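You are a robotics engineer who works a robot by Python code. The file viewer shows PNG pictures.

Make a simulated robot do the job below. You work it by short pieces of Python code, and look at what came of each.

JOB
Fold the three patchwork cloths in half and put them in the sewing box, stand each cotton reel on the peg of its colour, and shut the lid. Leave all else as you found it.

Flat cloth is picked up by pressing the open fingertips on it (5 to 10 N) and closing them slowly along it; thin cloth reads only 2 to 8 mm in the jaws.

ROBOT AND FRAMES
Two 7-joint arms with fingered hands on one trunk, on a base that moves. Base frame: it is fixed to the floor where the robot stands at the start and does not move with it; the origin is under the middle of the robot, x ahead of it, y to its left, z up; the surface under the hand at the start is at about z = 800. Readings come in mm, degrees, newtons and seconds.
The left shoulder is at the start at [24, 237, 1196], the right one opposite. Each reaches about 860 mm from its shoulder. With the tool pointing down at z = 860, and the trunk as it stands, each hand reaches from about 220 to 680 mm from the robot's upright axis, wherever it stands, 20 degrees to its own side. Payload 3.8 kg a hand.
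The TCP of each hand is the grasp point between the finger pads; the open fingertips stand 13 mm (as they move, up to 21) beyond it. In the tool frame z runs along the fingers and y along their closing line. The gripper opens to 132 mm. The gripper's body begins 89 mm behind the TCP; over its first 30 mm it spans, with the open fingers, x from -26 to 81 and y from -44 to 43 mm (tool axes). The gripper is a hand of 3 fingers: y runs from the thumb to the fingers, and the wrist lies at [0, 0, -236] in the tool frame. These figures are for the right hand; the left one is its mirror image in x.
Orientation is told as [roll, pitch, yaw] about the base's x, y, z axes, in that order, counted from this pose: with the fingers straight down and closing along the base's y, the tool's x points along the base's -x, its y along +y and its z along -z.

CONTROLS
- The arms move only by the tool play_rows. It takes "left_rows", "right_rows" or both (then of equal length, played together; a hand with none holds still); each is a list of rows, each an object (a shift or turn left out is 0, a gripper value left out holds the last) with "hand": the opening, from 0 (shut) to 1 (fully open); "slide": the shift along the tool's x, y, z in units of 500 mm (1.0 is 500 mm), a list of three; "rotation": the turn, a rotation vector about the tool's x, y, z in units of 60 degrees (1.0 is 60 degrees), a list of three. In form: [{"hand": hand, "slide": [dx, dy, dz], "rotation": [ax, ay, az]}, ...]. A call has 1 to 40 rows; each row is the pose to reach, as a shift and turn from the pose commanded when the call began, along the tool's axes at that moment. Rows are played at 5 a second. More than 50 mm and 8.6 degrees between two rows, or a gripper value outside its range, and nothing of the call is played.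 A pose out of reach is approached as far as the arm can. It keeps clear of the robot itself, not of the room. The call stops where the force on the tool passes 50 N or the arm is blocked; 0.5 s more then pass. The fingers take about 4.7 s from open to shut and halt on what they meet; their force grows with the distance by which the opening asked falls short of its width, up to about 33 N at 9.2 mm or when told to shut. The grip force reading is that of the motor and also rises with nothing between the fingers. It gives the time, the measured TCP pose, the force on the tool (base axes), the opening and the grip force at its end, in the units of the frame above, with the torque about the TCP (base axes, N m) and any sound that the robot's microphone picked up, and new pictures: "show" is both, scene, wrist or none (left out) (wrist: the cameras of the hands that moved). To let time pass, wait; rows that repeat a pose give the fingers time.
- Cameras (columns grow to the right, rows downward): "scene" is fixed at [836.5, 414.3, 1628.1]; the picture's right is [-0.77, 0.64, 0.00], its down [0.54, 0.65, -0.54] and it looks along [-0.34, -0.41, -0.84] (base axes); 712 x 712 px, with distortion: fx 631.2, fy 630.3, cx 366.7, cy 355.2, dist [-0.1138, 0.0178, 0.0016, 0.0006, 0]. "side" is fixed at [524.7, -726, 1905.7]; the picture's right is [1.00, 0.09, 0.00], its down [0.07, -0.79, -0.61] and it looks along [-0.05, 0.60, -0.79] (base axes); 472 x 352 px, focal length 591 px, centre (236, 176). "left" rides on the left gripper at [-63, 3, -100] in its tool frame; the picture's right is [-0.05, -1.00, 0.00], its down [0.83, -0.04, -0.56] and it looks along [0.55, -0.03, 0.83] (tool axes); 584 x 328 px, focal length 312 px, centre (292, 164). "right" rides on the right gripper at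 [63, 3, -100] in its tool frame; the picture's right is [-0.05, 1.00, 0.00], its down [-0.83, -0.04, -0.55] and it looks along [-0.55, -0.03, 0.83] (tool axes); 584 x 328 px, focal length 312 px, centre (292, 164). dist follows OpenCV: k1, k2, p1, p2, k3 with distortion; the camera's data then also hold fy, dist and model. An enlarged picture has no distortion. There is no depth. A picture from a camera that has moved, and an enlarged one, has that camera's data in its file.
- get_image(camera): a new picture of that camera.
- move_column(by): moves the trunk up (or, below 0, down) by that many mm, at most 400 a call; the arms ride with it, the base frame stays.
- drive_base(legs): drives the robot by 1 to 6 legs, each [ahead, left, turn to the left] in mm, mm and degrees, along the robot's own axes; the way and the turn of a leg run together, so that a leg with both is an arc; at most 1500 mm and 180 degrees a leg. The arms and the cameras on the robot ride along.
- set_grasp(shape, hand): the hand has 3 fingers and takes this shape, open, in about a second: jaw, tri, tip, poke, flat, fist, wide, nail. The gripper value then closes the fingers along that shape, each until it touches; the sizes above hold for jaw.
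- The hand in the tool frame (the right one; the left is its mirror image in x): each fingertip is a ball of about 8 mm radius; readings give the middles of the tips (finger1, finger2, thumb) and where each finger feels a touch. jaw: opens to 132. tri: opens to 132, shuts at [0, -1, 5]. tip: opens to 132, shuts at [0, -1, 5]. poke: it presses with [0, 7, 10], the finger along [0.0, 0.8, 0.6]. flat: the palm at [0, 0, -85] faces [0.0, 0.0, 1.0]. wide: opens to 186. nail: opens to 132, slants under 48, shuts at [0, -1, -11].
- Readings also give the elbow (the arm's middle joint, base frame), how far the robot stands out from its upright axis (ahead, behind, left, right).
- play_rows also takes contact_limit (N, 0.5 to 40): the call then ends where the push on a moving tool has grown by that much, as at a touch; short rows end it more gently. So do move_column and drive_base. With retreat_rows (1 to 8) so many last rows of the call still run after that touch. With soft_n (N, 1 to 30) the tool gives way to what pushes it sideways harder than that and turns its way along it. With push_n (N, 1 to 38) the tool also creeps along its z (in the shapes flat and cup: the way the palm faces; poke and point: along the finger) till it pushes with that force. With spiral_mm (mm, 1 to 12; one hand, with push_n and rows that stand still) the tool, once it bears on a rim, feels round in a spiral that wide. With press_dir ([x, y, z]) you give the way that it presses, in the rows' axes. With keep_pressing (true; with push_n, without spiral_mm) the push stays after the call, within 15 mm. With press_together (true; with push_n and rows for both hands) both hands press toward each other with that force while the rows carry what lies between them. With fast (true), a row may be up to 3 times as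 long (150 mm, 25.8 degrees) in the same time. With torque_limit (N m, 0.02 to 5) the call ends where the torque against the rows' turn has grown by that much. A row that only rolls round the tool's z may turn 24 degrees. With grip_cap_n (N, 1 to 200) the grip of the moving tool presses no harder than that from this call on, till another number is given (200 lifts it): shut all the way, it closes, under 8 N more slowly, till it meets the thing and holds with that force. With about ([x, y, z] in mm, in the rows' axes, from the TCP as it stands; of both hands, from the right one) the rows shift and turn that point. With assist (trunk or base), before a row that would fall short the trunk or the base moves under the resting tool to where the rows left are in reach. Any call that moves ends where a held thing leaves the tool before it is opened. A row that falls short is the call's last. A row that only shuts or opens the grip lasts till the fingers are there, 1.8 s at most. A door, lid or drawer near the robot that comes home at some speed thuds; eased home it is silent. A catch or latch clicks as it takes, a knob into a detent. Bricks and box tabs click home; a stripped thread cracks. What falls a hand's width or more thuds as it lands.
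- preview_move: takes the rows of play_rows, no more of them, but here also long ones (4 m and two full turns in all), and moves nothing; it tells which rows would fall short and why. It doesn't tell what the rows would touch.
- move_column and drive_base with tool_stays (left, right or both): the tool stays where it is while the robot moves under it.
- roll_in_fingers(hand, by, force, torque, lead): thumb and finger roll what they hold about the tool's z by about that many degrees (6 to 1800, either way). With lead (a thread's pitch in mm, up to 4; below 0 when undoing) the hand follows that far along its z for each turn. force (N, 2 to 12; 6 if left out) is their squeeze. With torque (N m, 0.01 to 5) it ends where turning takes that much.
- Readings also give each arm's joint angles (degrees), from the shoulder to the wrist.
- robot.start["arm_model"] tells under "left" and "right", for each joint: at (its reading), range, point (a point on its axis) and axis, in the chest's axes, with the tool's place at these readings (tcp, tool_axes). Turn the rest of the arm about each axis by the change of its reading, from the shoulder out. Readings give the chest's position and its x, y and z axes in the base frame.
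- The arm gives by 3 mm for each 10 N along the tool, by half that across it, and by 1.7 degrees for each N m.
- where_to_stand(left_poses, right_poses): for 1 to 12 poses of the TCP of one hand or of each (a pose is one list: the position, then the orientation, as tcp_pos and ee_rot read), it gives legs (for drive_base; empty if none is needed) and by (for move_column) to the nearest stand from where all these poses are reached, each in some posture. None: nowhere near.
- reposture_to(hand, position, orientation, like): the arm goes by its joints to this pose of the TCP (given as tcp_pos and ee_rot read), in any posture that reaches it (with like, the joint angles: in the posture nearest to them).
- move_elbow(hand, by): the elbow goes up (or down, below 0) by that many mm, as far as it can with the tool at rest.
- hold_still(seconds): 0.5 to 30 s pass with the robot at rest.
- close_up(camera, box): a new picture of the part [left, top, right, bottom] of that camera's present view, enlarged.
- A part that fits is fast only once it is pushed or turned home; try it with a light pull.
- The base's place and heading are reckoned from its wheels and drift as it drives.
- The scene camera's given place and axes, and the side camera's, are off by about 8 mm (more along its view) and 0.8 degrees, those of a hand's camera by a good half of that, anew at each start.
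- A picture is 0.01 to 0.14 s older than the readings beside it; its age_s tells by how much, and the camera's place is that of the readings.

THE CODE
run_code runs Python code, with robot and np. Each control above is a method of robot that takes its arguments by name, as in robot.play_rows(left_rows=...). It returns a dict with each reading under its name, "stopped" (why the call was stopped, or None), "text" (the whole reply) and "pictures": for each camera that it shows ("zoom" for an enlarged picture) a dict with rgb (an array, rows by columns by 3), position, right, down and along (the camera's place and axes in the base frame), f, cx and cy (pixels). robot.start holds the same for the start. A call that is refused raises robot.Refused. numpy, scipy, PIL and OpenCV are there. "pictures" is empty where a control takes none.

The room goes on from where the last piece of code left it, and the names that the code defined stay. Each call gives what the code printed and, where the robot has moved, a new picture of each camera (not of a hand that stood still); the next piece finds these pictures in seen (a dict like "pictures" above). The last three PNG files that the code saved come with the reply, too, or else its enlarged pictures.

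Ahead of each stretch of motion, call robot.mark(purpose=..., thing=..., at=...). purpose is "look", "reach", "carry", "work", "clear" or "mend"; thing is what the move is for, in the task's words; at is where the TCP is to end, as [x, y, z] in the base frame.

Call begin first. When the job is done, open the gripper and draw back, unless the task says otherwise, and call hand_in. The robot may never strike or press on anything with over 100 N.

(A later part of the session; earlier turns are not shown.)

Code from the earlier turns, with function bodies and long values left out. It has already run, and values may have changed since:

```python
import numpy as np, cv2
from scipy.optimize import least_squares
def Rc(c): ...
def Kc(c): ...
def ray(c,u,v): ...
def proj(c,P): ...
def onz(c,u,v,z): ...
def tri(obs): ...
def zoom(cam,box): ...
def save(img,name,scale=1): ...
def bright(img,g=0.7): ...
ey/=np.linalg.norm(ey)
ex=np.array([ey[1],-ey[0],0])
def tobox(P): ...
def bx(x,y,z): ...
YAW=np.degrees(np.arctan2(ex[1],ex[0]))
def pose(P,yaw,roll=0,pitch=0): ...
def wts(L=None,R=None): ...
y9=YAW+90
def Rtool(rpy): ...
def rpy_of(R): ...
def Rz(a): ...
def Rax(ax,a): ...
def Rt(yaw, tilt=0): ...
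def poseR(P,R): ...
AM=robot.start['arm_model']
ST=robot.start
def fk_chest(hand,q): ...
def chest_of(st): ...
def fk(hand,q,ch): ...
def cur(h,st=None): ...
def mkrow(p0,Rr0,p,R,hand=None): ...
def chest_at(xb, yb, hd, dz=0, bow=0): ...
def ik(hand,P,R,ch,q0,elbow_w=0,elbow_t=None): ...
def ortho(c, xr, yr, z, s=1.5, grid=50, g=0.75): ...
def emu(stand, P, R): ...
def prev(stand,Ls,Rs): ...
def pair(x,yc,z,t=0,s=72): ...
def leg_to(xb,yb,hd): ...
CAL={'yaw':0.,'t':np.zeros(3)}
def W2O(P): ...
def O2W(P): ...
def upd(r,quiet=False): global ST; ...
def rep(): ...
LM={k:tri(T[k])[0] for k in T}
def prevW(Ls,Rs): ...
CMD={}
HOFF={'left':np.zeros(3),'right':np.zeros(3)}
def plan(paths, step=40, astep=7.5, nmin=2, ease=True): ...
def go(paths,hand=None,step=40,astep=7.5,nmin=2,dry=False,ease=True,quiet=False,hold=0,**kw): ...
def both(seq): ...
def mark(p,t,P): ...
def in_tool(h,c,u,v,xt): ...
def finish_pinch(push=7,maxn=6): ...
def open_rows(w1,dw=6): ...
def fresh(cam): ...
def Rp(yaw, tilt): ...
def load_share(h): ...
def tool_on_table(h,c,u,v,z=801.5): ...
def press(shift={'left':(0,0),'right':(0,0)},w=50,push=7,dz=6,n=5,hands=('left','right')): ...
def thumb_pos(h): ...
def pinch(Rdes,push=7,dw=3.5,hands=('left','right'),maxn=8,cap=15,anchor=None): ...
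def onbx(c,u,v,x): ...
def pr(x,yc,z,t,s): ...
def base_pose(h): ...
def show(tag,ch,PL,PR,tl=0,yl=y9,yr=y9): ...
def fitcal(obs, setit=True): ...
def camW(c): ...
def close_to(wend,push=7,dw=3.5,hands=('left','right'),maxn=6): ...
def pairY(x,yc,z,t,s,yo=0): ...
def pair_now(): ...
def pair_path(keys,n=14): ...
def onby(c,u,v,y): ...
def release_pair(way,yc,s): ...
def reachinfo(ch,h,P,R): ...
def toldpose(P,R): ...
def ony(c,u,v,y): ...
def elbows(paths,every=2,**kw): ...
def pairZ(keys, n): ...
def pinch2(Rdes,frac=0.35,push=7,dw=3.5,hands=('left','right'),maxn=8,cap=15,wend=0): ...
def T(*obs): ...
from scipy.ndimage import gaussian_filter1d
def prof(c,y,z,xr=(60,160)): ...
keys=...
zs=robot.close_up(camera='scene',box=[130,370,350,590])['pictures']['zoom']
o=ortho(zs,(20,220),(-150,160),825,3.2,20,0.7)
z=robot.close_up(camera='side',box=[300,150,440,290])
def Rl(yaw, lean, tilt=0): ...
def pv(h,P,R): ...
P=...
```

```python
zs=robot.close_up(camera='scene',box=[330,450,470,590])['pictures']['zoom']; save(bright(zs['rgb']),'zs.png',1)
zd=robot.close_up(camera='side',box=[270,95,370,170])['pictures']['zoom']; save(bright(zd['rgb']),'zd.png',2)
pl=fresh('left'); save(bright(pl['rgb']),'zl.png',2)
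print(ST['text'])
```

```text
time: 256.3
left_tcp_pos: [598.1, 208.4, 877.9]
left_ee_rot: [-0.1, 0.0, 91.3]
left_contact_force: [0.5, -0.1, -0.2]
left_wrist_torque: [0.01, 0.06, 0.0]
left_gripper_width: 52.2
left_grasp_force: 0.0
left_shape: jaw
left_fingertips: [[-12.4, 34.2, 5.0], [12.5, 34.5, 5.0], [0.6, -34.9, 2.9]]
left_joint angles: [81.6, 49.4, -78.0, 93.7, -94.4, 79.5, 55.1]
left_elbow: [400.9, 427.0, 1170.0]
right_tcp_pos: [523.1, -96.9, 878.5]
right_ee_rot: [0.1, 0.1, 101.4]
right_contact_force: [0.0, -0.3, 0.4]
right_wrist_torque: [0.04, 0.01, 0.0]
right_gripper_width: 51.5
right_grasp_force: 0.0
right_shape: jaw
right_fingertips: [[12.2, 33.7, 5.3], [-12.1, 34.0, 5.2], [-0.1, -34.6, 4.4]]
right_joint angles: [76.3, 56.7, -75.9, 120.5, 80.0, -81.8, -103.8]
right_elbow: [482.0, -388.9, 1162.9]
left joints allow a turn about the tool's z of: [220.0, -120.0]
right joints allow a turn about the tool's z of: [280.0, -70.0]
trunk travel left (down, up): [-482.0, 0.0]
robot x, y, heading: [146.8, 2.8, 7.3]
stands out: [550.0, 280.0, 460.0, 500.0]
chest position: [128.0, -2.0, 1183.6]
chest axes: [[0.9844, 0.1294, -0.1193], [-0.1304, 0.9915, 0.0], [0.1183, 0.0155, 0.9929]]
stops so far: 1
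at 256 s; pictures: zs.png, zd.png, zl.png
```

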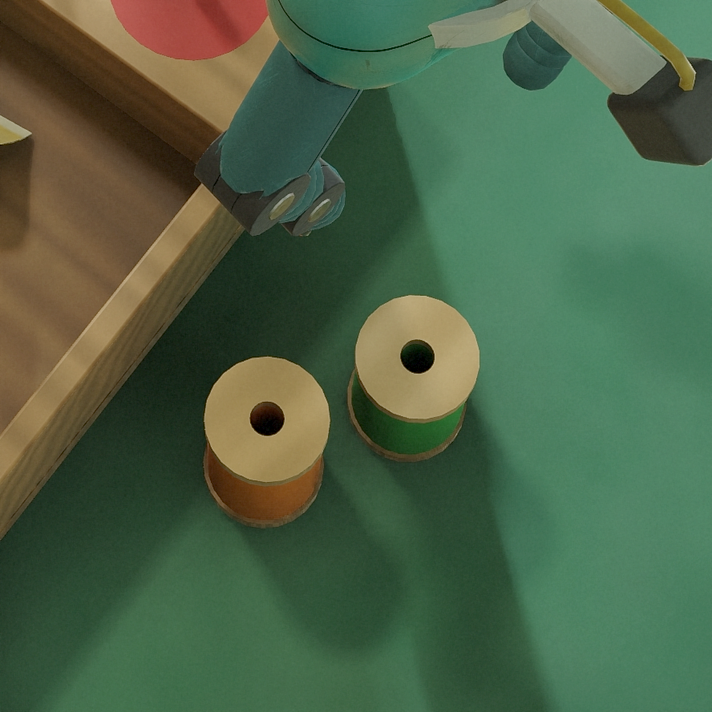

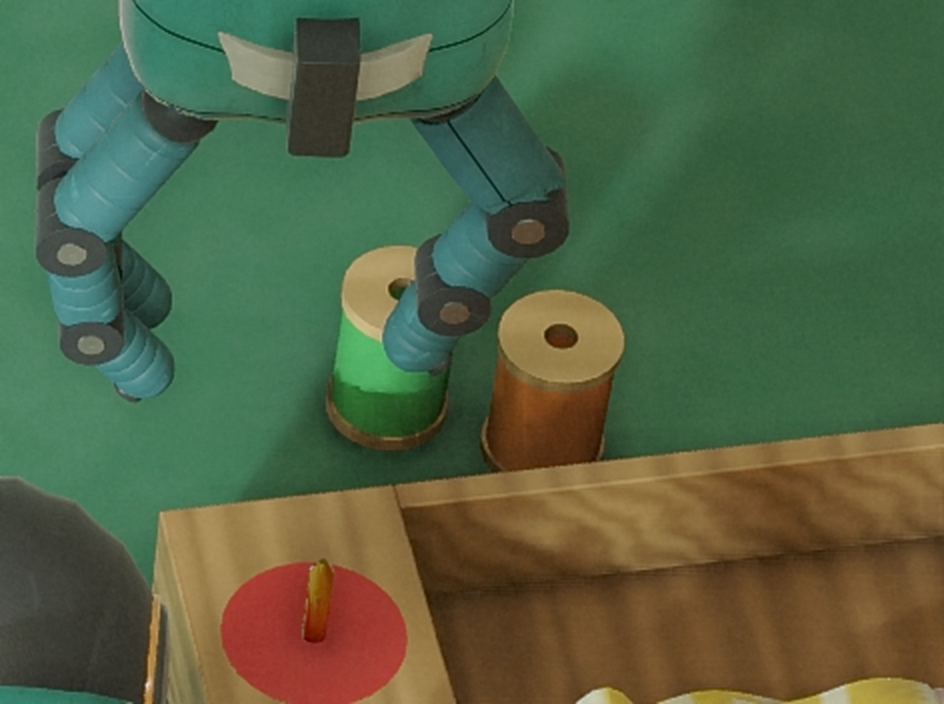

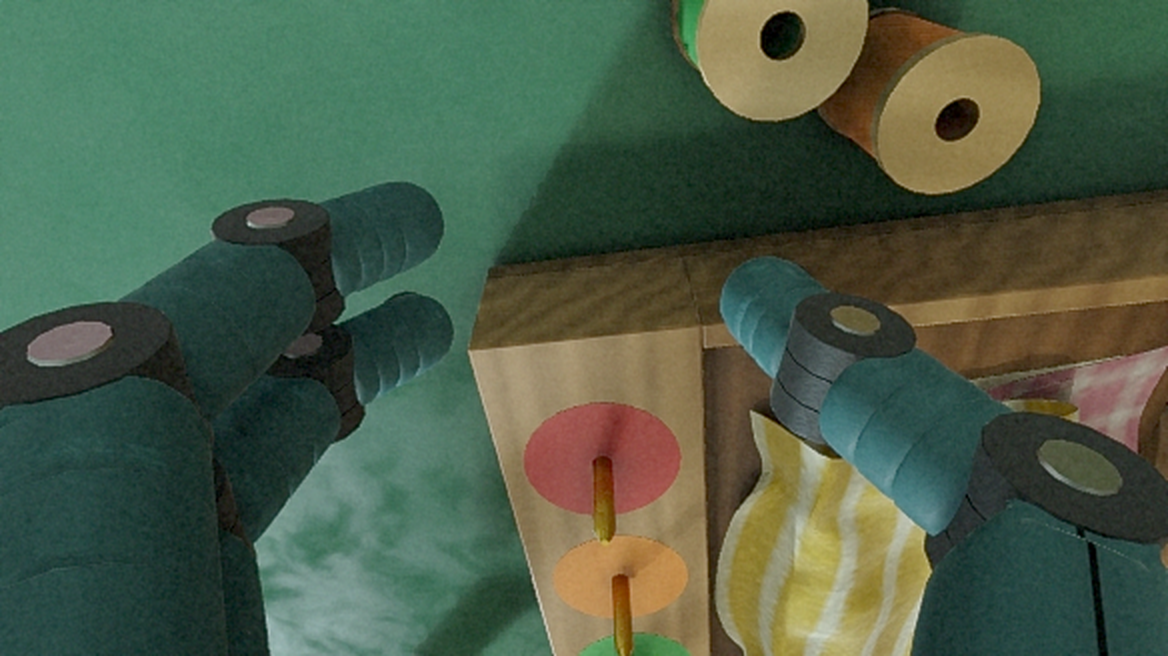

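```python
def blob(c,u,v,r=10,dark=True):
    im=c['rgb'].astype(float).sum(2); u0,v0=int(u),int(v)
    sub=im[max(0,v0-r):v0+r+1,max(0,u0-r):u0+r+1]; th=(np.percentile(sub,5)+np.percentile(sub,80))/2
    m=(sub<th).astype(np.uint8); n,lab=cv2.connectedComponents(m); k=lab[v0-max(0,v0-r),u0-max(0,u0-r)]
    ys,xs=np.nonzero(lab==k); return xs.mean()+max(0,u0-r), ys.mean()+max(0,v0-r), len(xs)
cl=camW(pl); cr=camW(seen['right']); sc=fresh('scene')
g=blob(cl,391,17,15); o_=blob(cl,478,59,15); w_=blob(cr,283,117,12); print(g,o_,w_)
for nm,c,(u,v,_) in (('green',cl,g),('orange',cl,o_),('white',cr,w_)):
    print(nm,[np.round(tobox(onz(c,u,v,z)),1).tolist() for z in (836,839,842)])
print('scene green',np.round(tobox(onz(zs,417,356,836)),1),'orange',np.round(tobox(onz(zs,267,419,836)),1))
print('tri green',tobox(tri([(zs,417,356),(zd,403/2,290/2)])[0]),'orange',tobox(tri([(zs,267,419),(zd,560/2,336/2)])[0]))
for nm,(u,v) in {'pegR':(301.3,229.5),'pegO':(310.5,288)}.items(): print(nm,[np.round(tobox(onz(cl,u,v,z)),1).tolist() for z in (837,840,843)])
print('box corner',[np.round(tobox(onz(cl,235,175,z)),1).tolist() for z in (837,840,843)])
for nm,(u,v) in {'blue':(372,252),'red':(305,613),'white':(312,310)}.items():
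    b=blob(sc,u,v,5); print(nm,np.round(tobox(onz(sc,b[0],b[1],836)),1))
```

```text
(np.float64(390.8767123287671), np.float64(17.474885844748858), 438) (np.float64(478.15041782729804), np.float64(59.4958217270195), 359) (np.float64(283.13461538461536), np.float64(117.32692307692308), 208)
green [[47.3, 251.2, 836.0], [46.5, 251.7, 839.0], [45.7, 252.3, 842.0]]
orange [[87.0, 229.0, 836.0], [85.3, 230.0, 839.0], [83.7, 231.1, 842.0]]
white [[-130.0, -67.6, 836.0], [-130.2, -69.0, 839.0], [-130.4, -70.4, 842.0]]
scene green [ 45.5 249.8 836. ] orange [ 82.2 228.9 836. ]
tri green [ 44.8 249.9 835.4] orange [ 81.5 229.  835.3]
pegR [[-2.5, 134.1, 837.0], [-2.2, 137.1, 840.0], [-2.0, 140.2, 843.0]]
pegO [[-2.1, 73.1, 837.0], [-1.8, 77.4, 840.0], [-1.6, 81.8, 843.0]]
box corner [[-34.6, 180.7, 837.0], [-33.7, 182.8, 840.0], [-32.7, 184.8, 843.0]]
blue [-286.1  -68.6  836. ]
red [217.8 213.2 836. ]
white [-133.1  -71.8  836. ]
at 256 s; pictures: none, as the robot has not moved
```

```python
ch=chest_of(ST); q0=np.array(ST['left_joint angles'])
for nm,P_,R_ in (('green hover',bx(46,251,875),Rl(y9+30,0)),('green',bx(46,251,826),Rl(y9+30,0)),('green l10',bx(46,251,826),Rl(y9+30,-8)),('orange',bx(84,230,826),Rl(y9,0)),('red',bx(218,215,826),Rl(y9-10,10,25))):
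    q,e,a,pts=ik('left',W2O(P_),Rz(CAL['yaw'])@R_,ch,q0); print(nm,np.round(q),round(e,1),np.round(tobox(O2W(pts[3]))))
    print('   ',pv('left',P_,R_))
print(AM['left']['range'])
s=fresh('side'); save(bright(s['rgb']),'zd.png',2)
```

```text
green hover [ 81.  50. -77.  83. -93.  80.  84.] 0.0 [-151.  469. 1167.]
    every row is in reach
green [ 77.  47. -78.  79. -96.  76.  83.] 0.0 [-152.  462. 1140.]
    every row is in reach
green l10 [ 80.  41. -81.  72. -95.  82.  82.] 0.0 [-139.  428. 1141.]
    every row is in reach
orange [ 79.  39. -78.  65. -94.  76.  46.] 0.0 [-137.  418. 1136.]
    every row is in reach
red [ 77.  33. -73.  45. -96.  49.  23.] 0.0 [-136.  391. 1112.]
    every row is in reach
[[-66.0, 170.0], [-23.0, 147.0], [-147.0, 147.0], [2.0, 144.0], [-164.0, 164.0], [-115.0, 115.0], [-172.0, 172.0]]
at 256 s; pictures: scene, side, zd.png
```

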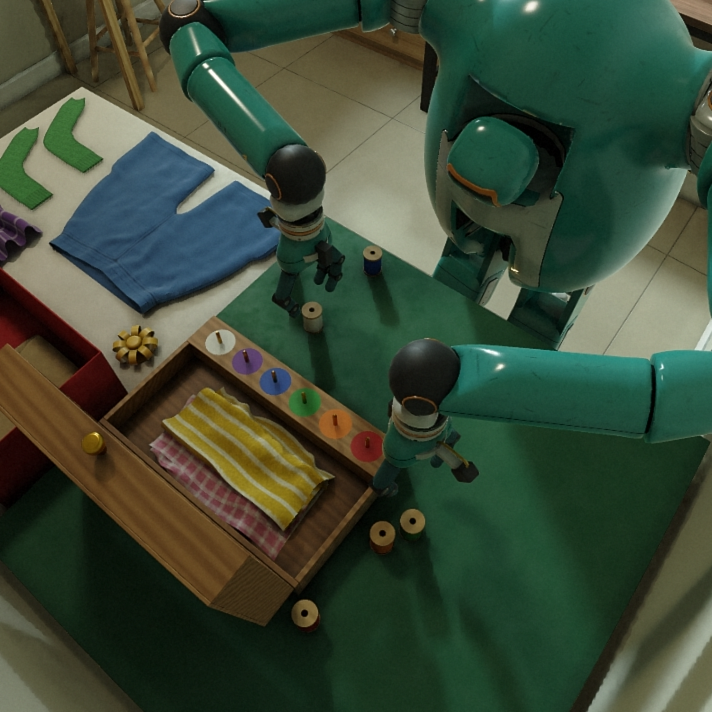

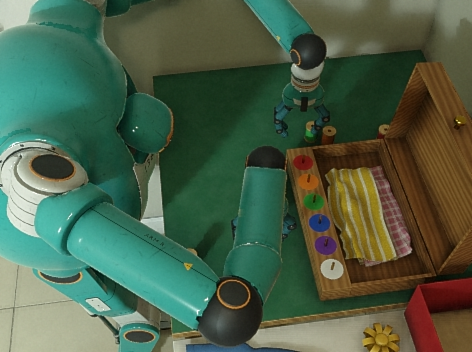

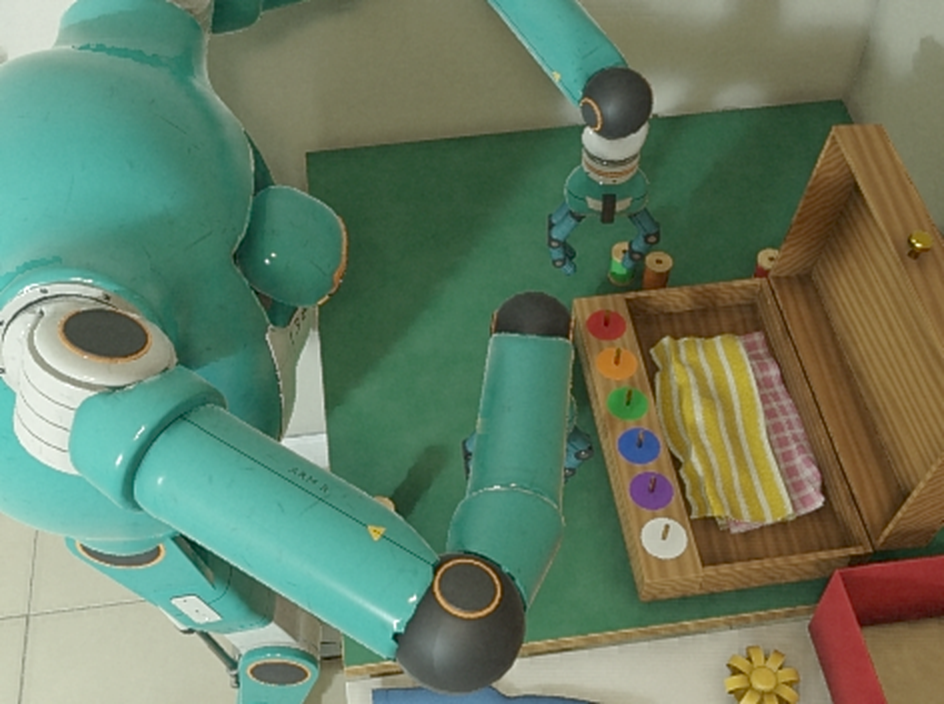

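```python
mark('reach','green and white cotton reels',bx(46,251,826))
P={'left':[(bx(30,238,876),Rl(y9+17,0)),(bx(46,251,860),Rl(y9+30,0))],
   'right':[(bx(-131.5,-70,870),Rl(y9,0)),(bx(-130.5,-70,860),Rl(y9,0))]}
r=go(P,hand={'left':52/132,'right':52/132},step=30)
def hole_tool(h,c,u,v,ztop,r=14):
    b=blob(c,u,v,r); P=onz(c,b[0],b[1],ztop); p,R=cur(h); return np.round(R.T@(P-p),1), np.round(tobox(O2W(P)),1), np.round(b,1)
def hole_auto(h,c,ztop,off=(0,0)):
    p,R=cur(h); P=p+R@np.array([off[0],off[1],0]); P=P+R[:,2]*(ztop-P[2])/R[2,2]
    u,v=proj(c,P[None])[0]; im=cv2.GaussianBlur(c['rgb'].astype(float).sum(2),(0,0),3)
    u0,v0=int(u),int(v); sub=im[v0-14:v0+15,u0-14:u0+15]; j,i=np.unravel_index(sub.argmin(),sub.shape)
    return hole_tool(h,c,u0-14+i,v0-14+j,ztop,16)
```

```text
8 rows
t 258.4 stopped None base [146.8, 2.8, 7.3] chest [128.0, -1.9, 1183.6]
  left tcp [ 46.2 252.1 859.7] rot [-0.1, -0.1, 131.3] F [0.3, 0.2, -0.4] w 52.2 g 0.0 elb [-151.9  467.4 1158. ]
  right tcp [-131.2  -69.   860.4] rot [0.1, 0.1, 101.4] F [0.0, -0.1, 0.4] w 51.5 g 0.1 elb [-231.  -344.7 1152. ]
at 258 s; pictures: scene, right, left, side
```

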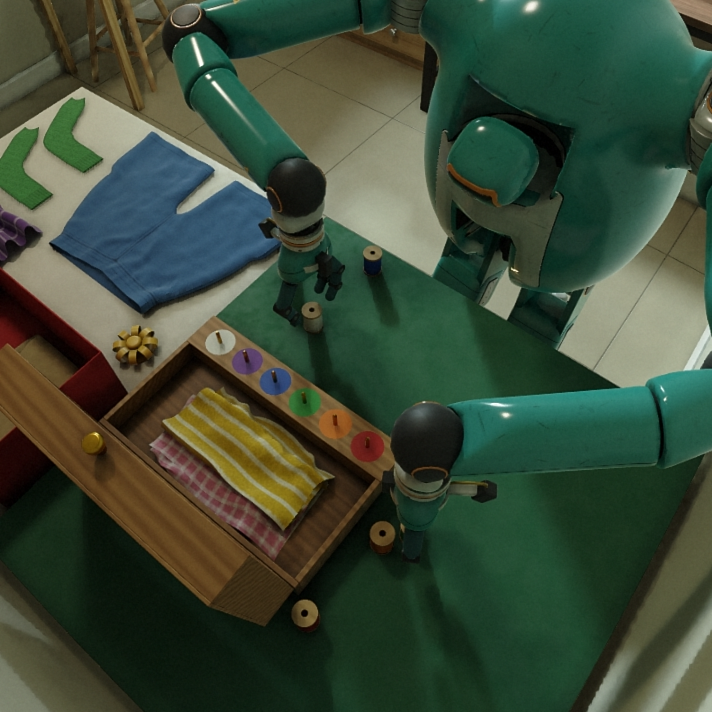

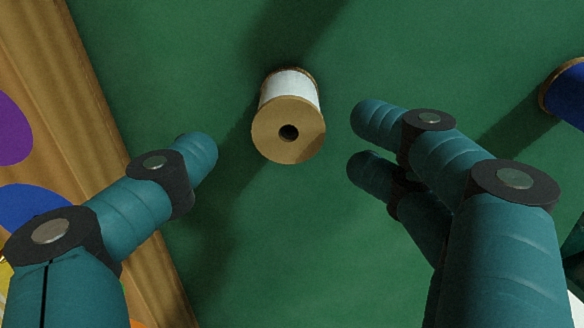

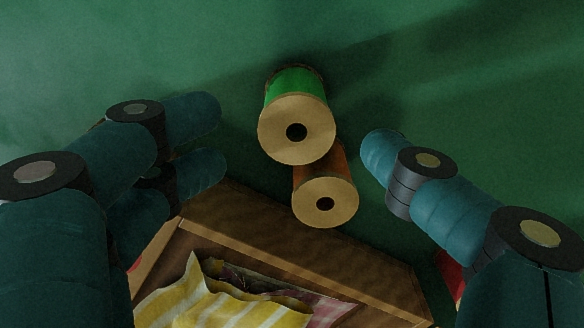

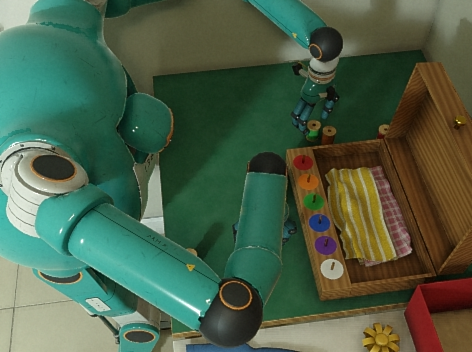

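```python
for h in ('left','right'): print(h,hole_auto(h,seen[h],841))
```

```text
Traceback (most recent call last):
  File "code115", line 1, in <module>
    for h in ('left','right'): print(h,hole_auto(h,seen[h],841))
                                       ~~~~~~~~~^^^^^^^^^^^^^^^
  File "code114", line 9, in hole_auto
    u,v=proj(c,P[None])[0]; im=cv2.GaussianBlur(c['rgb'].astype(float).sum(2),(0,0),3)
    ^^^
TypeError: cannot unpack non-iterable numpy.float64 object
at 258 s; pictures: none, as the robot has not moved
```

```python
def pj(c,P): return np.array(proj(c,np.array(P,float))).reshape(-1,2)[0]
def overlay(h,c,box=(150,40,440,240),k=4,dcam=(0,0,0),extra=[]):
    p,R=cur(h); im=bright(c['rgb'],0.6)[box[1]:box[3],box[0]:box[2]]; im=cv2.resize(im,None,fx=k,fy=k,interpolation=cv2.INTER_CUBIC).copy()
    c2=dict(c); c2['position']=np.array(c['position'])+R@np.array(dcam,float)
    for t in ST[h+'_fingertips']:
        P=p+R@np.array(t); d=P-c2['position']; d/=np.linalg.norm(d); a=np.cross(d,[1,0,0]); a/=np.linalg.norm(a); b=np.cross(d,a)
        pts=np.array([pj(c2,P+8*(np.cos(s)*a+np.sin(s)*b)) for s in np.linspace(0,2*np.pi,40)])
        cv2.polylines(im,[((pts-[box[0],box[1]]+0.5)*k).astype(np.int32)],True,(255,0,0),1)
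    for (x,y,z,rad) in extra:
        pts=np.array([pj(c2,p+R@np.array([x+rad*np.cos(s),y+rad*np.sin(s),z])) for s in np.linspace(0,2*np.pi,50)])
        cv2.polylines(im,[((pts-[box[0],box[1]]+0.5)*k).astype(np.int32)],True,(0,255,255),1)
    return im
for h in ('left','right'):
    z0=cur(h)[0][2]-841
    save(overlay(h,seen[h],extra=[(0,0,z0,16),(0,0,z0,4.3),(0,0,z0+41,16)]),'ov_'+h+'.png',1)
```

```text
at 258 s; pictures: ov_left.png, ov_right.png
```

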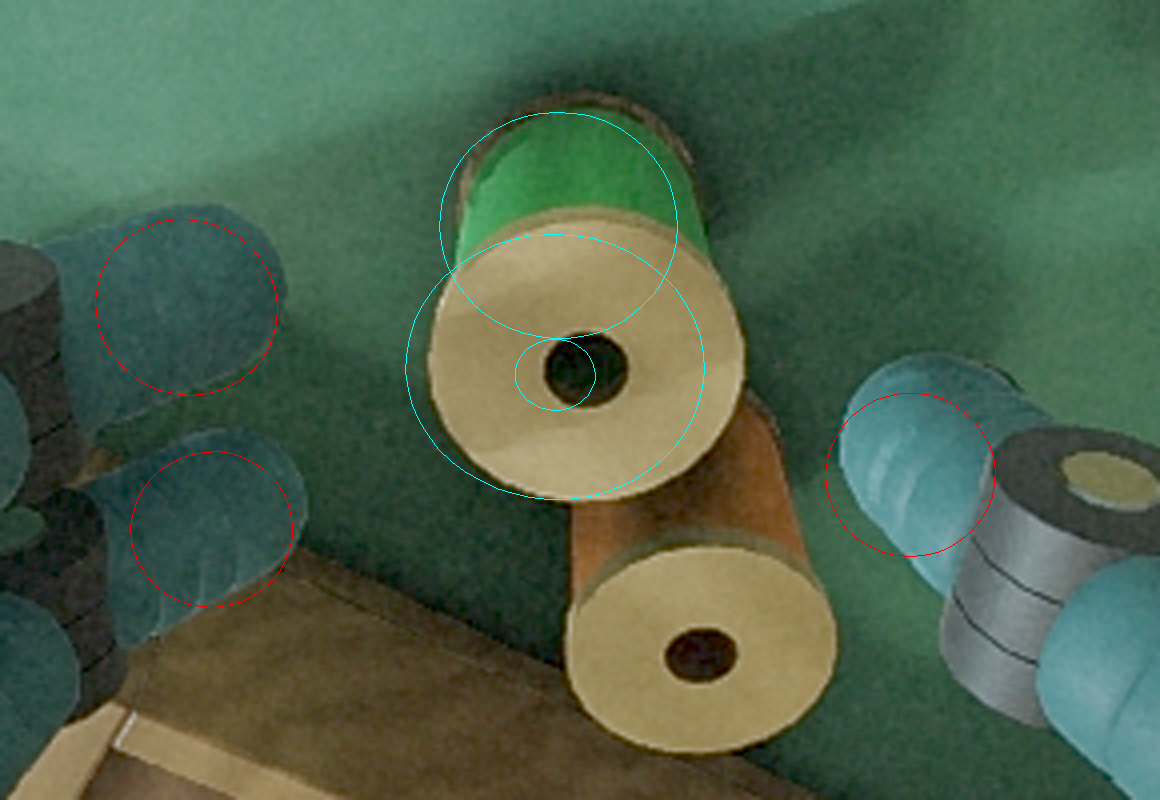

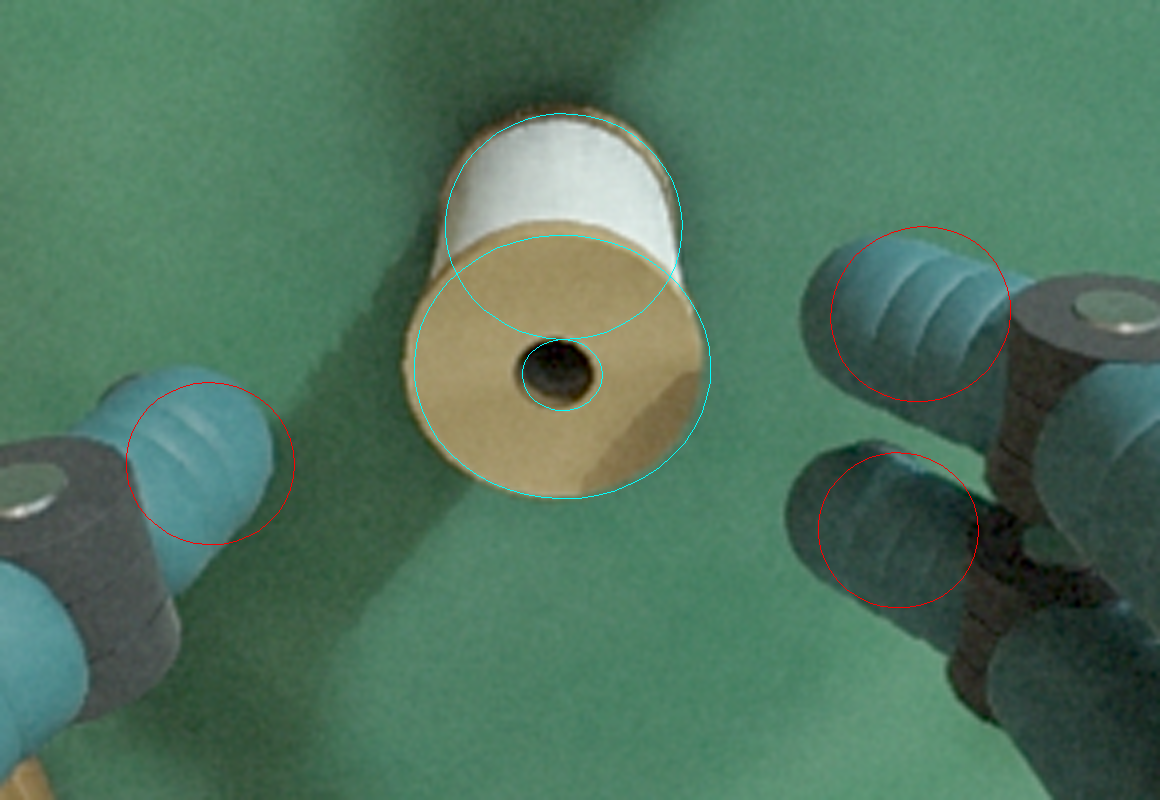

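```python
P={'left':[(bx(48.5,252.5,848),Rl(y9+30,0)),(bx(49.2,252.9,829),Rl(y9+30,0))],
   'right':[(bx(-130.8,-70,846),Rl(y9,0)),(bx(-130.8,-70,826),Rl(y9,0))]}
r=go(P,hand={'left':lambda s:(52-6*s)/132,'right':lambda s:(52-6*s)/132},step=14)
def grip(hands,cap=14,n=2):
    r=upd(robot.play_rows(**{h+'_rows':[{'hand':0.0}]*n for h in hands},grip_cap_n=cap))
    for h in hands: print(h,ST[h+'_fingertips'],ST.get(h+'_touch'))
    return r
grip(('left','right'),n=1)
```

```text
5 rows
t 259.7 stopped None base [146.8, 2.8, 7.3] chest [128.1, -2.0, 1183.5]
  left tcp [ 49.  253.2 829.1] rot [0.0, -0.1, 131.4] F [0.3, 0.3, -0.3] w 45.5 g 0.1 elb [-151.2  461.4 1141. ]
  right tcp [-131.   -69.3  826.8] rot [0.1, 0.1, 101.4] F [-0.1, 0.0, 0.3] w 45.8 g 0.1 elb [-231.4 -341.9 1133. ]
t 261.4 stopped None base [146.8, 2.8, 7.3] chest [128.1, -2.0, 1183.5]
  left tcp [ 49.2 253.1 829.5] rot [0.0, -0.1, 131.4] F [0.2, 0.4, -0.3] w 23.6 g 14.0 elb [-151.2  461.4 1141. ]
  right tcp [-131.1  -69.4  826.9] rot [0.1, 0.1, 101.4] F [0.0, -0.1, 0.4] w 24.4 g 13.9 elb [-231.4 -341.9 1133. ]
  >> left_touch: [[-9.1, 15.7, 5.2], [8.7, 13.9, 4.8], [-0.7, -14.3, 3.1]]
  >> right_touch: [[9.3, 15.4, 5.2], [-8.2, 15.8, 4.5], [-0.8, -12.6, 4.0]]
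left [[-11.1, 19.8, 5.9], [12.1, 18.7, 5.3], [-0.2, -20.0, 4.6]] [[-9.1, 15.7, 5.2], [8.7, 13.9, 4.8], [-0.7, -14.3, 3.1]]
right [[12.1, 20.5, 4.5], [-12.6, 19.9, 4.7], [0.6, -19.8, 4.4]] [[9.3, 15.4, 5.2], [-8.2, 15.8, 4.5], [-0.8, -12.6, 4.0]]
at 261 s; pictures: scene, right, left, side
```

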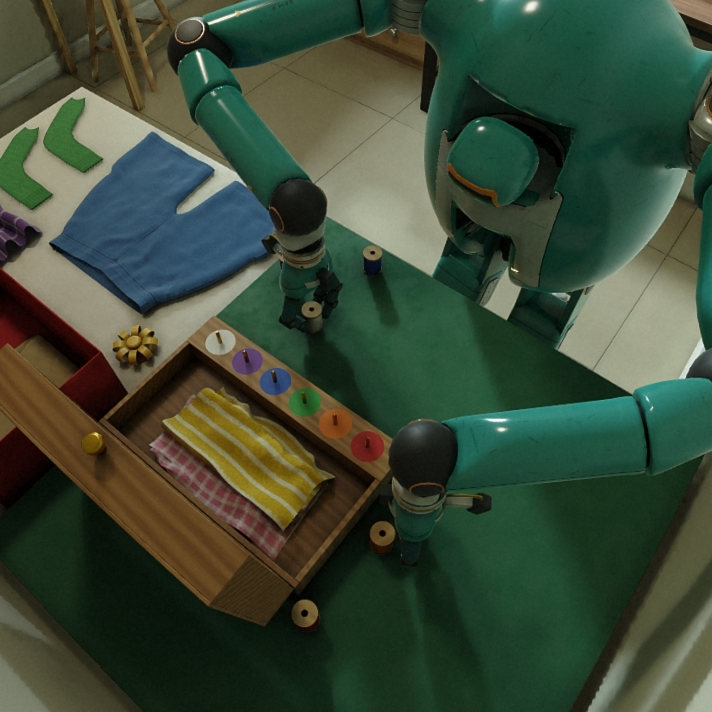

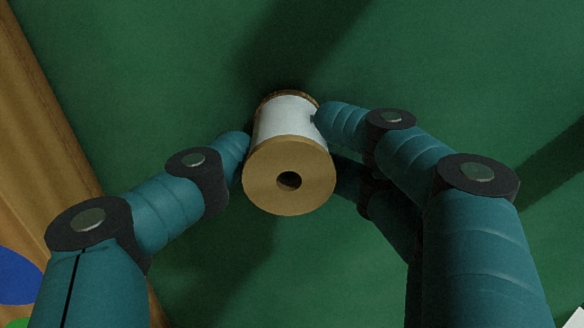

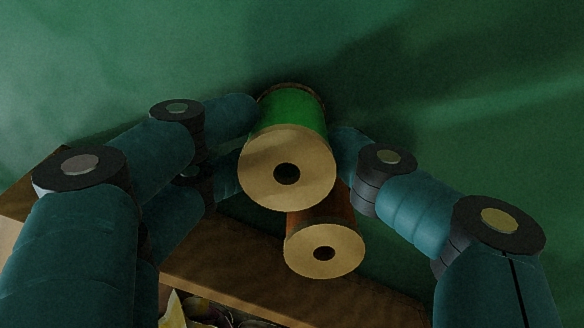

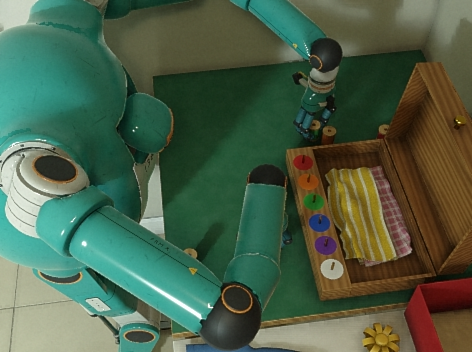

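```python
G0={h:(seen[h],cur(h),dict(ST)) for h in ('left','right')}
mark('carry','white and green cotton reels',bx(0,28.5,871))
P={'left':[(bx(48,253,872),Rl(y9+30,0)),(bx(38,225,925),Rl(y9+24,0)),(bx(12,100,950),Rl(y9+8,0)),(bx(0,29,945),Rl(y9,0))],
   'right':[(bx(-129,-71,868),Rl(y9,0)),(bx(-105,-85,920),Rl(y9,0)),(bx(-35,-125,945),Rl(y9,0)),(bx(0,-141,942),Rl(y9,0))]}
r=go(P,hand={'left':0,'right':0},step=34)
```

```text
12 rows
t 264.3 stopped None base [146.8, 2.8, 7.3] chest [128.1, -2.0, 1183.6]
  left tcp [ -0.2  28.8 944.9] rot [0.0, 0.0, 101.4] F [0.3, 0.2, -0.6] w 24.0 g 14.6 elb [-122.1  301.4 1192.9]
  right tcp [   0.6 -140.2  942.3] rot [0.2, 0.2, 101.4] F [-0.1, -0.2, 0.1] w 24.4 g 14.1 elb [-221.7 -338.6 1195.9]
  >> left_touch: [[-8.7, 15.6, 5.3], [8.5, 14.2, 4.9], [-0.7, -13.7, 4.4]]
  >> right_touch: [[8.9, 14.8, 5.3], [-8.3, 14.9, 5.0], [-1.6, -12.4, 3.6]]
at 264 s; pictures: scene, right, left, side
```

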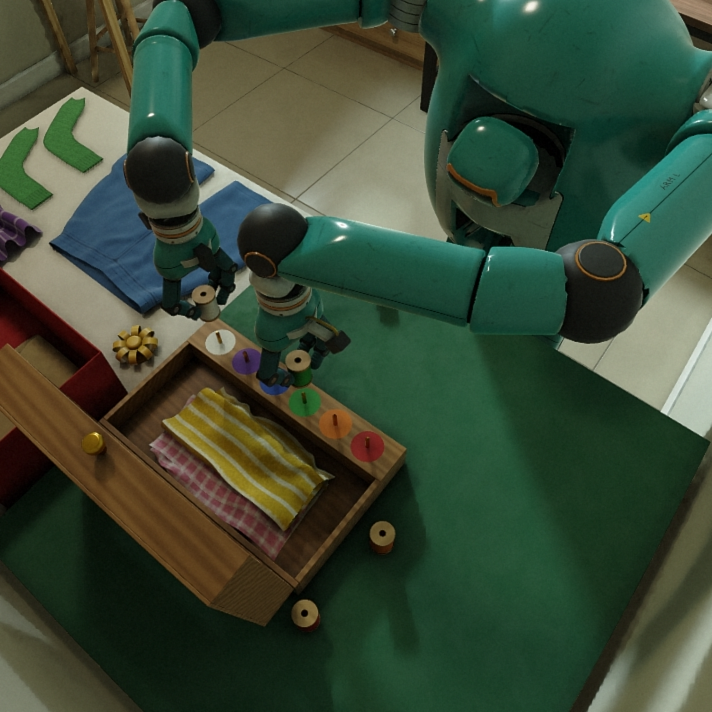

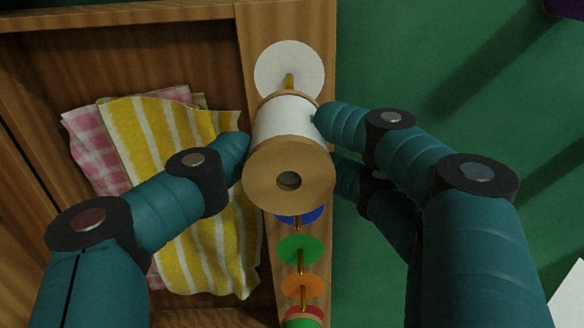

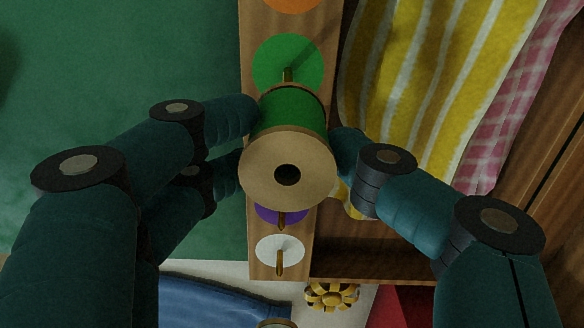

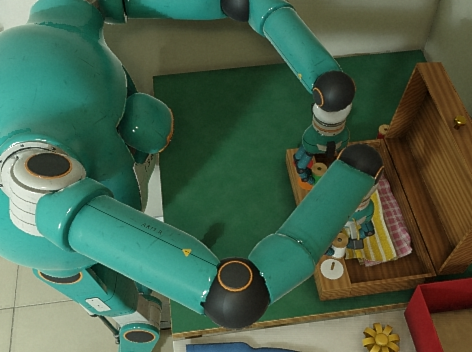

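```python
def circ_fit(c,C0,ax1,ax2,r0,angs=None,dr=3.5,sign=None,feat=None):
    # fits a circle in the plane (C0,ax1,ax2); returns centre (3d), radius, rms, n
    im=cv2.GaussianBlur(c['rgb'].astype(np.float32),(0,0),0.8)
    C=np.array(C0,float); r=r0
    for it in range(4):
        pts=[]; d=dr if it<2 else 1.5
        for a in (np.radians(angs) if angs is not None else np.linspace(0,2*np.pi,72,endpoint=False)):
            u=np.cos(a)*ax1+np.sin(a)*ax2; rs=np.arange(r-d,r+d,0.1)
            uv=np.array(proj(c,C+rs[:,None]*u)).astype(np.float32)
            if uv[:,0].min()<1 or uv[:,1].min()<1 or uv[:,0].max()>im.shape[1]-2 or uv[:,1].max()>im.shape[0]-2: continue
            s=cv2.remap(im,uv[None,:,0],uv[None,:,1],cv2.INTER_CUBIC)[0]
            g=np.linalg.norm(gaussian_filter1d(np.log(s+8),2,axis=0,order=1),axis=1); k=g[3:-3].argmax()+3
            pts.append([rs[k]*np.cos(a),rs[k]*np.sin(a)])
        pts=np.array(pts)
        s=least_squares(lambda p:np.linalg.norm(pts-p[:2],axis=1)-p[2],[0,0,r],loss='cauchy',f_scale=0.25)
        C=C+s.x[0]*ax1+s.x[1]*ax2; r=s.x[2]
    return C,round(float(r),2),round(float(np.median(np.abs(s.fun))),2),len(pts)
ez=np.array([0,0,1.])
zs=robot.close_up(camera='scene',box=[290,390,410,560])['pictures']['zoom']
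for nm,P0,r0 in (('orange reel',bx(82,229,835.5),16.5),('red disc',bx(-2,140.6,837),23),('orange disc',bx(-2,84.6,837),23),('green disc',bx(-2,28.5,837),23)):
    C,r_,e,n=circ_fit(zs,P0,ex,ey,r0); print(nm,np.round(tobox(C),1),r_,e,n)
for h,(u,v),(ud,vd) in (('left',(287,174.5),(288,68)),('right',(289,180.5),(290,74))):
    c=seen[h]; p,R=cur(h)
    for zt in (-12,-15,-18):
        Ph=onz(c,u,v,p[2]-zt); C,r_,e,n=circ_fit(c,Ph,R[:,0],R[:,1],16.5,dr=2); Ch,rh,eh,_=circ_fit(c,Ph,R[:,0],R[:,1],4.3,dr=1.5)
        Pd=onz(c,ud,vd,p[2]-zt-114.1); a0=180 if h=='left' else 0
        D,rd,ed,nd=circ_fit(c,Pd,R[:,0],R[:,1],23,angs=a0+np.arange(-110,111,4))
        print(h,zt,'top',np.round(R.T@(C-p),1),r_,e,'hole',np.round(R.T@(Ch-p),1),rh,'disc',np.round(R.T@(D-p),1),rd,ed,nd)
```

```text
orange reel [ 81.9 228.6 835.5] 16.13 0.0 72
red disc [ -1.7 140.  837. ] 22.95 0.0 72
orange disc [ -1.7  83.8 837. ] 23.02 0.1 72
green disc [ -1.6  27.7 837. ] 22.88 0.09 58
left -12 top [ -0.8   0.5 -12. ] 17.29 0.1 hole [ -0.7   0.5 -12. ] 4.42 disc [ -1.8   1.9 102.1] 23.01 0.11 56
left -15 top [ -2.9   0.5 -15. ] 16.7 0.09 hole [ -2.9   0.5 -15. ] 4.27 disc [-2.7  1.9 99.1] 22.69 0.11 56
left -18 top [ -5.1   0.6 -18. ] 16.11 0.09 hole [ -5.    0.6 -18. ] 4.13 disc [-3.7  1.9 96.1] 22.34 0.1 56
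right -12 top [ -1.2  -0.2 -12. ] 17.32 0.29 hole [ -2.   -0.5 -12. ] 4.38 disc [ -2.1  -1.1 102.1] 23.38 0.1 56
right -15 top [  1.   -0.1 -15. ] 16.7 0.29 hole [  0.2  -0.3 -15. ] 4.23 disc [-1.1 -1.  99.1] 23.02 0.09 56
right -18 top [  3.2   0.  -18. ] 16.14 0.29 hole [  2.4  -0.2 -18. ] 4.08 disc [-0.1 -1.  96.1] 22.68 0.09 56
at 264 s; pictures: 449_zoom.png
```

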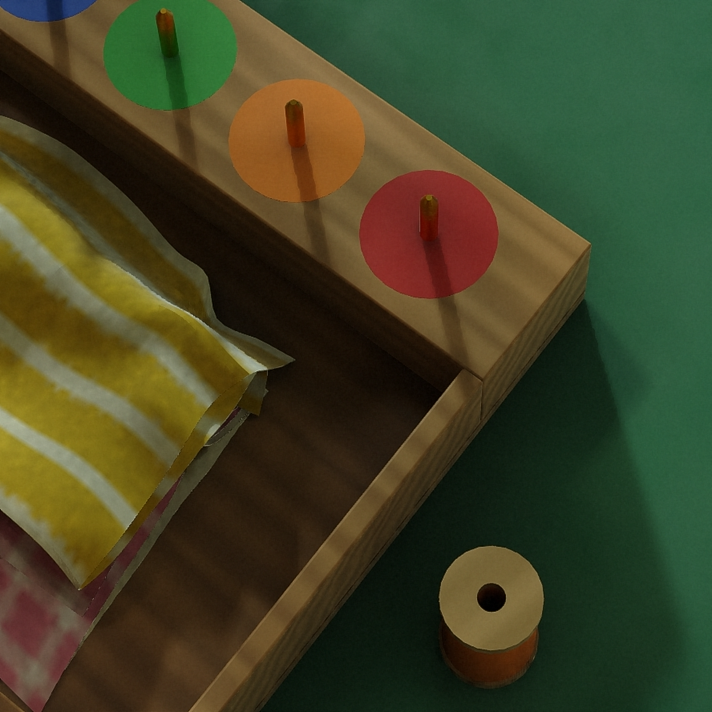

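```python
tl=(-1.6,27.6); tr=(0.3,-139.2)
P={'left':[(bx(*tl,925),Rl(y9,0)),(bx(*tl,906),Rl(y9,0))],'right':[(bx(*tr,922),Rl(y9,0)),(bx(*tr,903),Rl(y9,0))]}
r=go(P,hand={'left':0,'right':0},step=20)
P={'left':[(bx(*tl,871),Rl(y9,0))],'right':[(bx(*tr,868.3),Rl(y9,0))]}
r=go(P,hand={'left':0,'right':0},step=4.5,ease=False,contact_limit=4)
```

```text
2 rows
t 265.2 stopped None base [146.8, 2.8, 7.3] chest [128.0, -2.0, 1183.6]
  left tcp [ -1.5  27.6 906.2] rot [0.0, 0.0, 101.4] F [0.1, 0.3, -0.1] w 24.0 g 14.8 elb [-123.2  299.6 1172.2]
  right tcp [   0.5 -138.5  904. ] rot [0.2, 0.1, 101.4] F [0.0, -0.1, 0.2] w 24.4 g 14.0 elb [-220.  -335.8 1176.1]
  >> left_touch: [[-7.8, 15.5, 5.6], [8.9, 13.8, 5.7], [-1.5, -14.6, 3.3]]
  >> right_touch: [[9.5, 15.8, 5.1], [-8.2, 15.5, 5.3], [-1.4, -12.9, 4.2]]
8 rows
t 267.1 stopped None base [146.8, 2.8, 7.3] chest [127.6, -2.0, 1183.7]
  left tcp [ -0.9  27.7 873.3] rot [-0.1, 0.0, 101.5] F [0.2, 0.8, 3.7] w 24.2 g 13.4 elb [-125.2  295.8 1154.1]
  right tcp [   0.1 -138.2  869.8] rot [0.1, 0.2, 101.4] F [-0.1, -0.4, 2.7] w 24.5 g 14.2 elb [-219.4 -331.9 1161. ]
  >> left_touch: [[-8.9, 15.5, 4.3], [8.7, 14.2, 5.1], [-0.6, -14.8, 4.2]]
  >> right_touch: [[8.8, 15.6, 5.1], [-8.1, 15.4, 5.1], [-1.3, -12.2, 3.7]]
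at 267 s; pictures: scene, right, left, side
```

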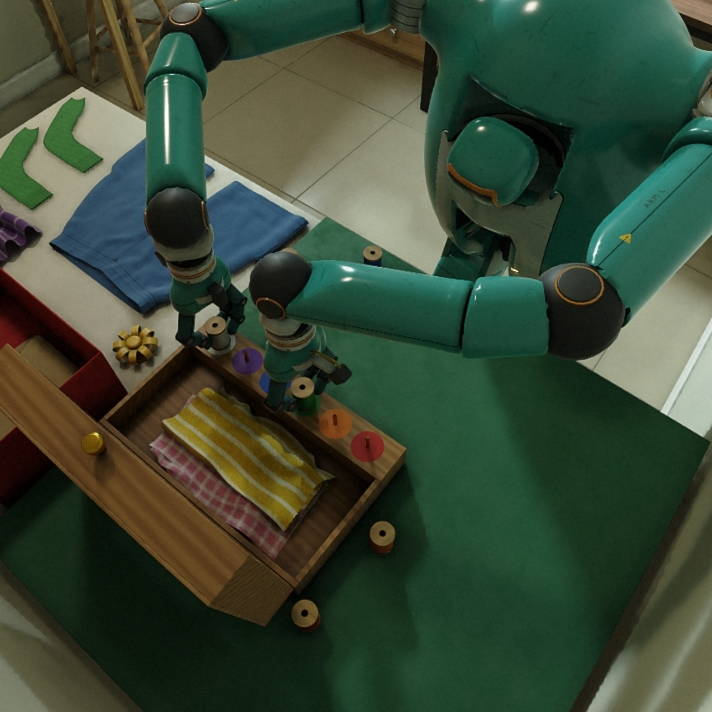

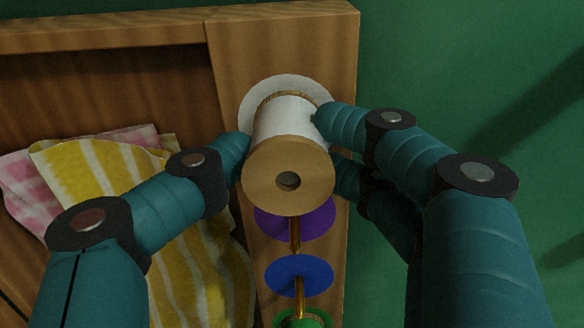

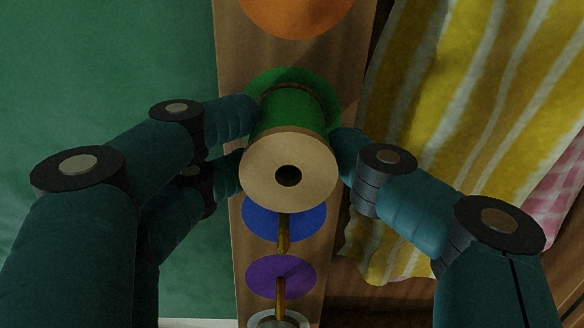

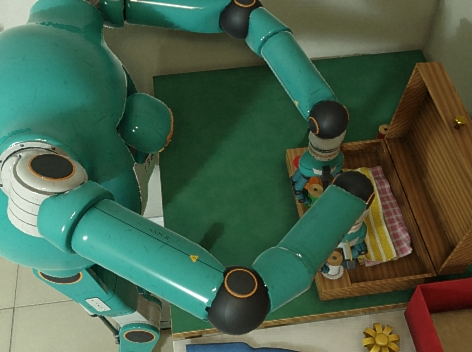

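```python
def letgo(hands,w=50):
    rows={h+'_rows':[{'hand':w/132,'slide':[0,0,-0.4/500]}] for h in hands}
    r=upd(robot.play_rows(**rows),quiet=True); CMD.clear(); print({h:ST[h+'_gripper_width'] for h in hands},r['stopped']); return r
mark('clear','white and green cotton reels',bx(0,28,915))
r=upd(robot.play_rows(left_rows=[{'hand':48/132}],right_rows=[{'hand':48/132}])); CMD.clear()
if min(ST['left_gripper_width'],ST['right_gripper_width'])>40:
    mark('reach','purple and orange cotton reels',bx(86,230.5,829))
    P={'left':[(bx(-1,28,905),Rl(y9,0)),(bx(4,45,928),Rl(y9,0)),(bx(50,160,928),Rl(y9,0)),(bx(82,224,892),Rl(y9,0)),(bx(86,230.5,861),Rl(y9,0))],
       'right':[(bx(0,-138.5,902),Rl(y9,0)),(bx(-18,-141,925),Rl(y9,0)),(bx(-125,-162,922),Rl(y9,0)),(bx(-187,-173.5,890),Rl(y9,0)),(bx(-193.3,-174.6,860),Rl(y9,0))]}
    r=go(P,hand={'left':50/132,'right':50/132},step=36)
```

```text
t 269.9 stopped None base [146.8, 2.8, 7.3] chest [128.1, -2.0, 1183.5]
  left tcp [ -0.9  27.8 873.5] rot [0.0, 0.0, 101.5] F [0.1, 0.3, -0.4] w 47.5 g 0.1 elb [-125.2  295.8 1154.1]
  right tcp [   0.3 -138.4  872.3] rot [0.2, 0.1, 101.4] F [-0.1, -0.2, 0.3] w 48.2 g 0.2 elb [-219.6 -332.9 1162.1]
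11 rows
t 272.6 stopped None base [146.8, 2.8, 7.3] chest [128.0, -2.0, 1183.6]
  left tcp [ 85.9 230.8 858.9] rot [-0.2, 0.0, 101.4] F [0.6, -0.2, -0.6] w 49.3 g 0.0 elb [-136.1  423.7 1152. ]
  right tcp [-193.2 -174.7  856.8] rot [-0.3, -0.2, 101.4] F [0.1, -0.1, 0.3] w 49.7 g 0.0 elb [-329.3 -427.  1181.1]
at 273 s; pictures: scene, right, left, side
```

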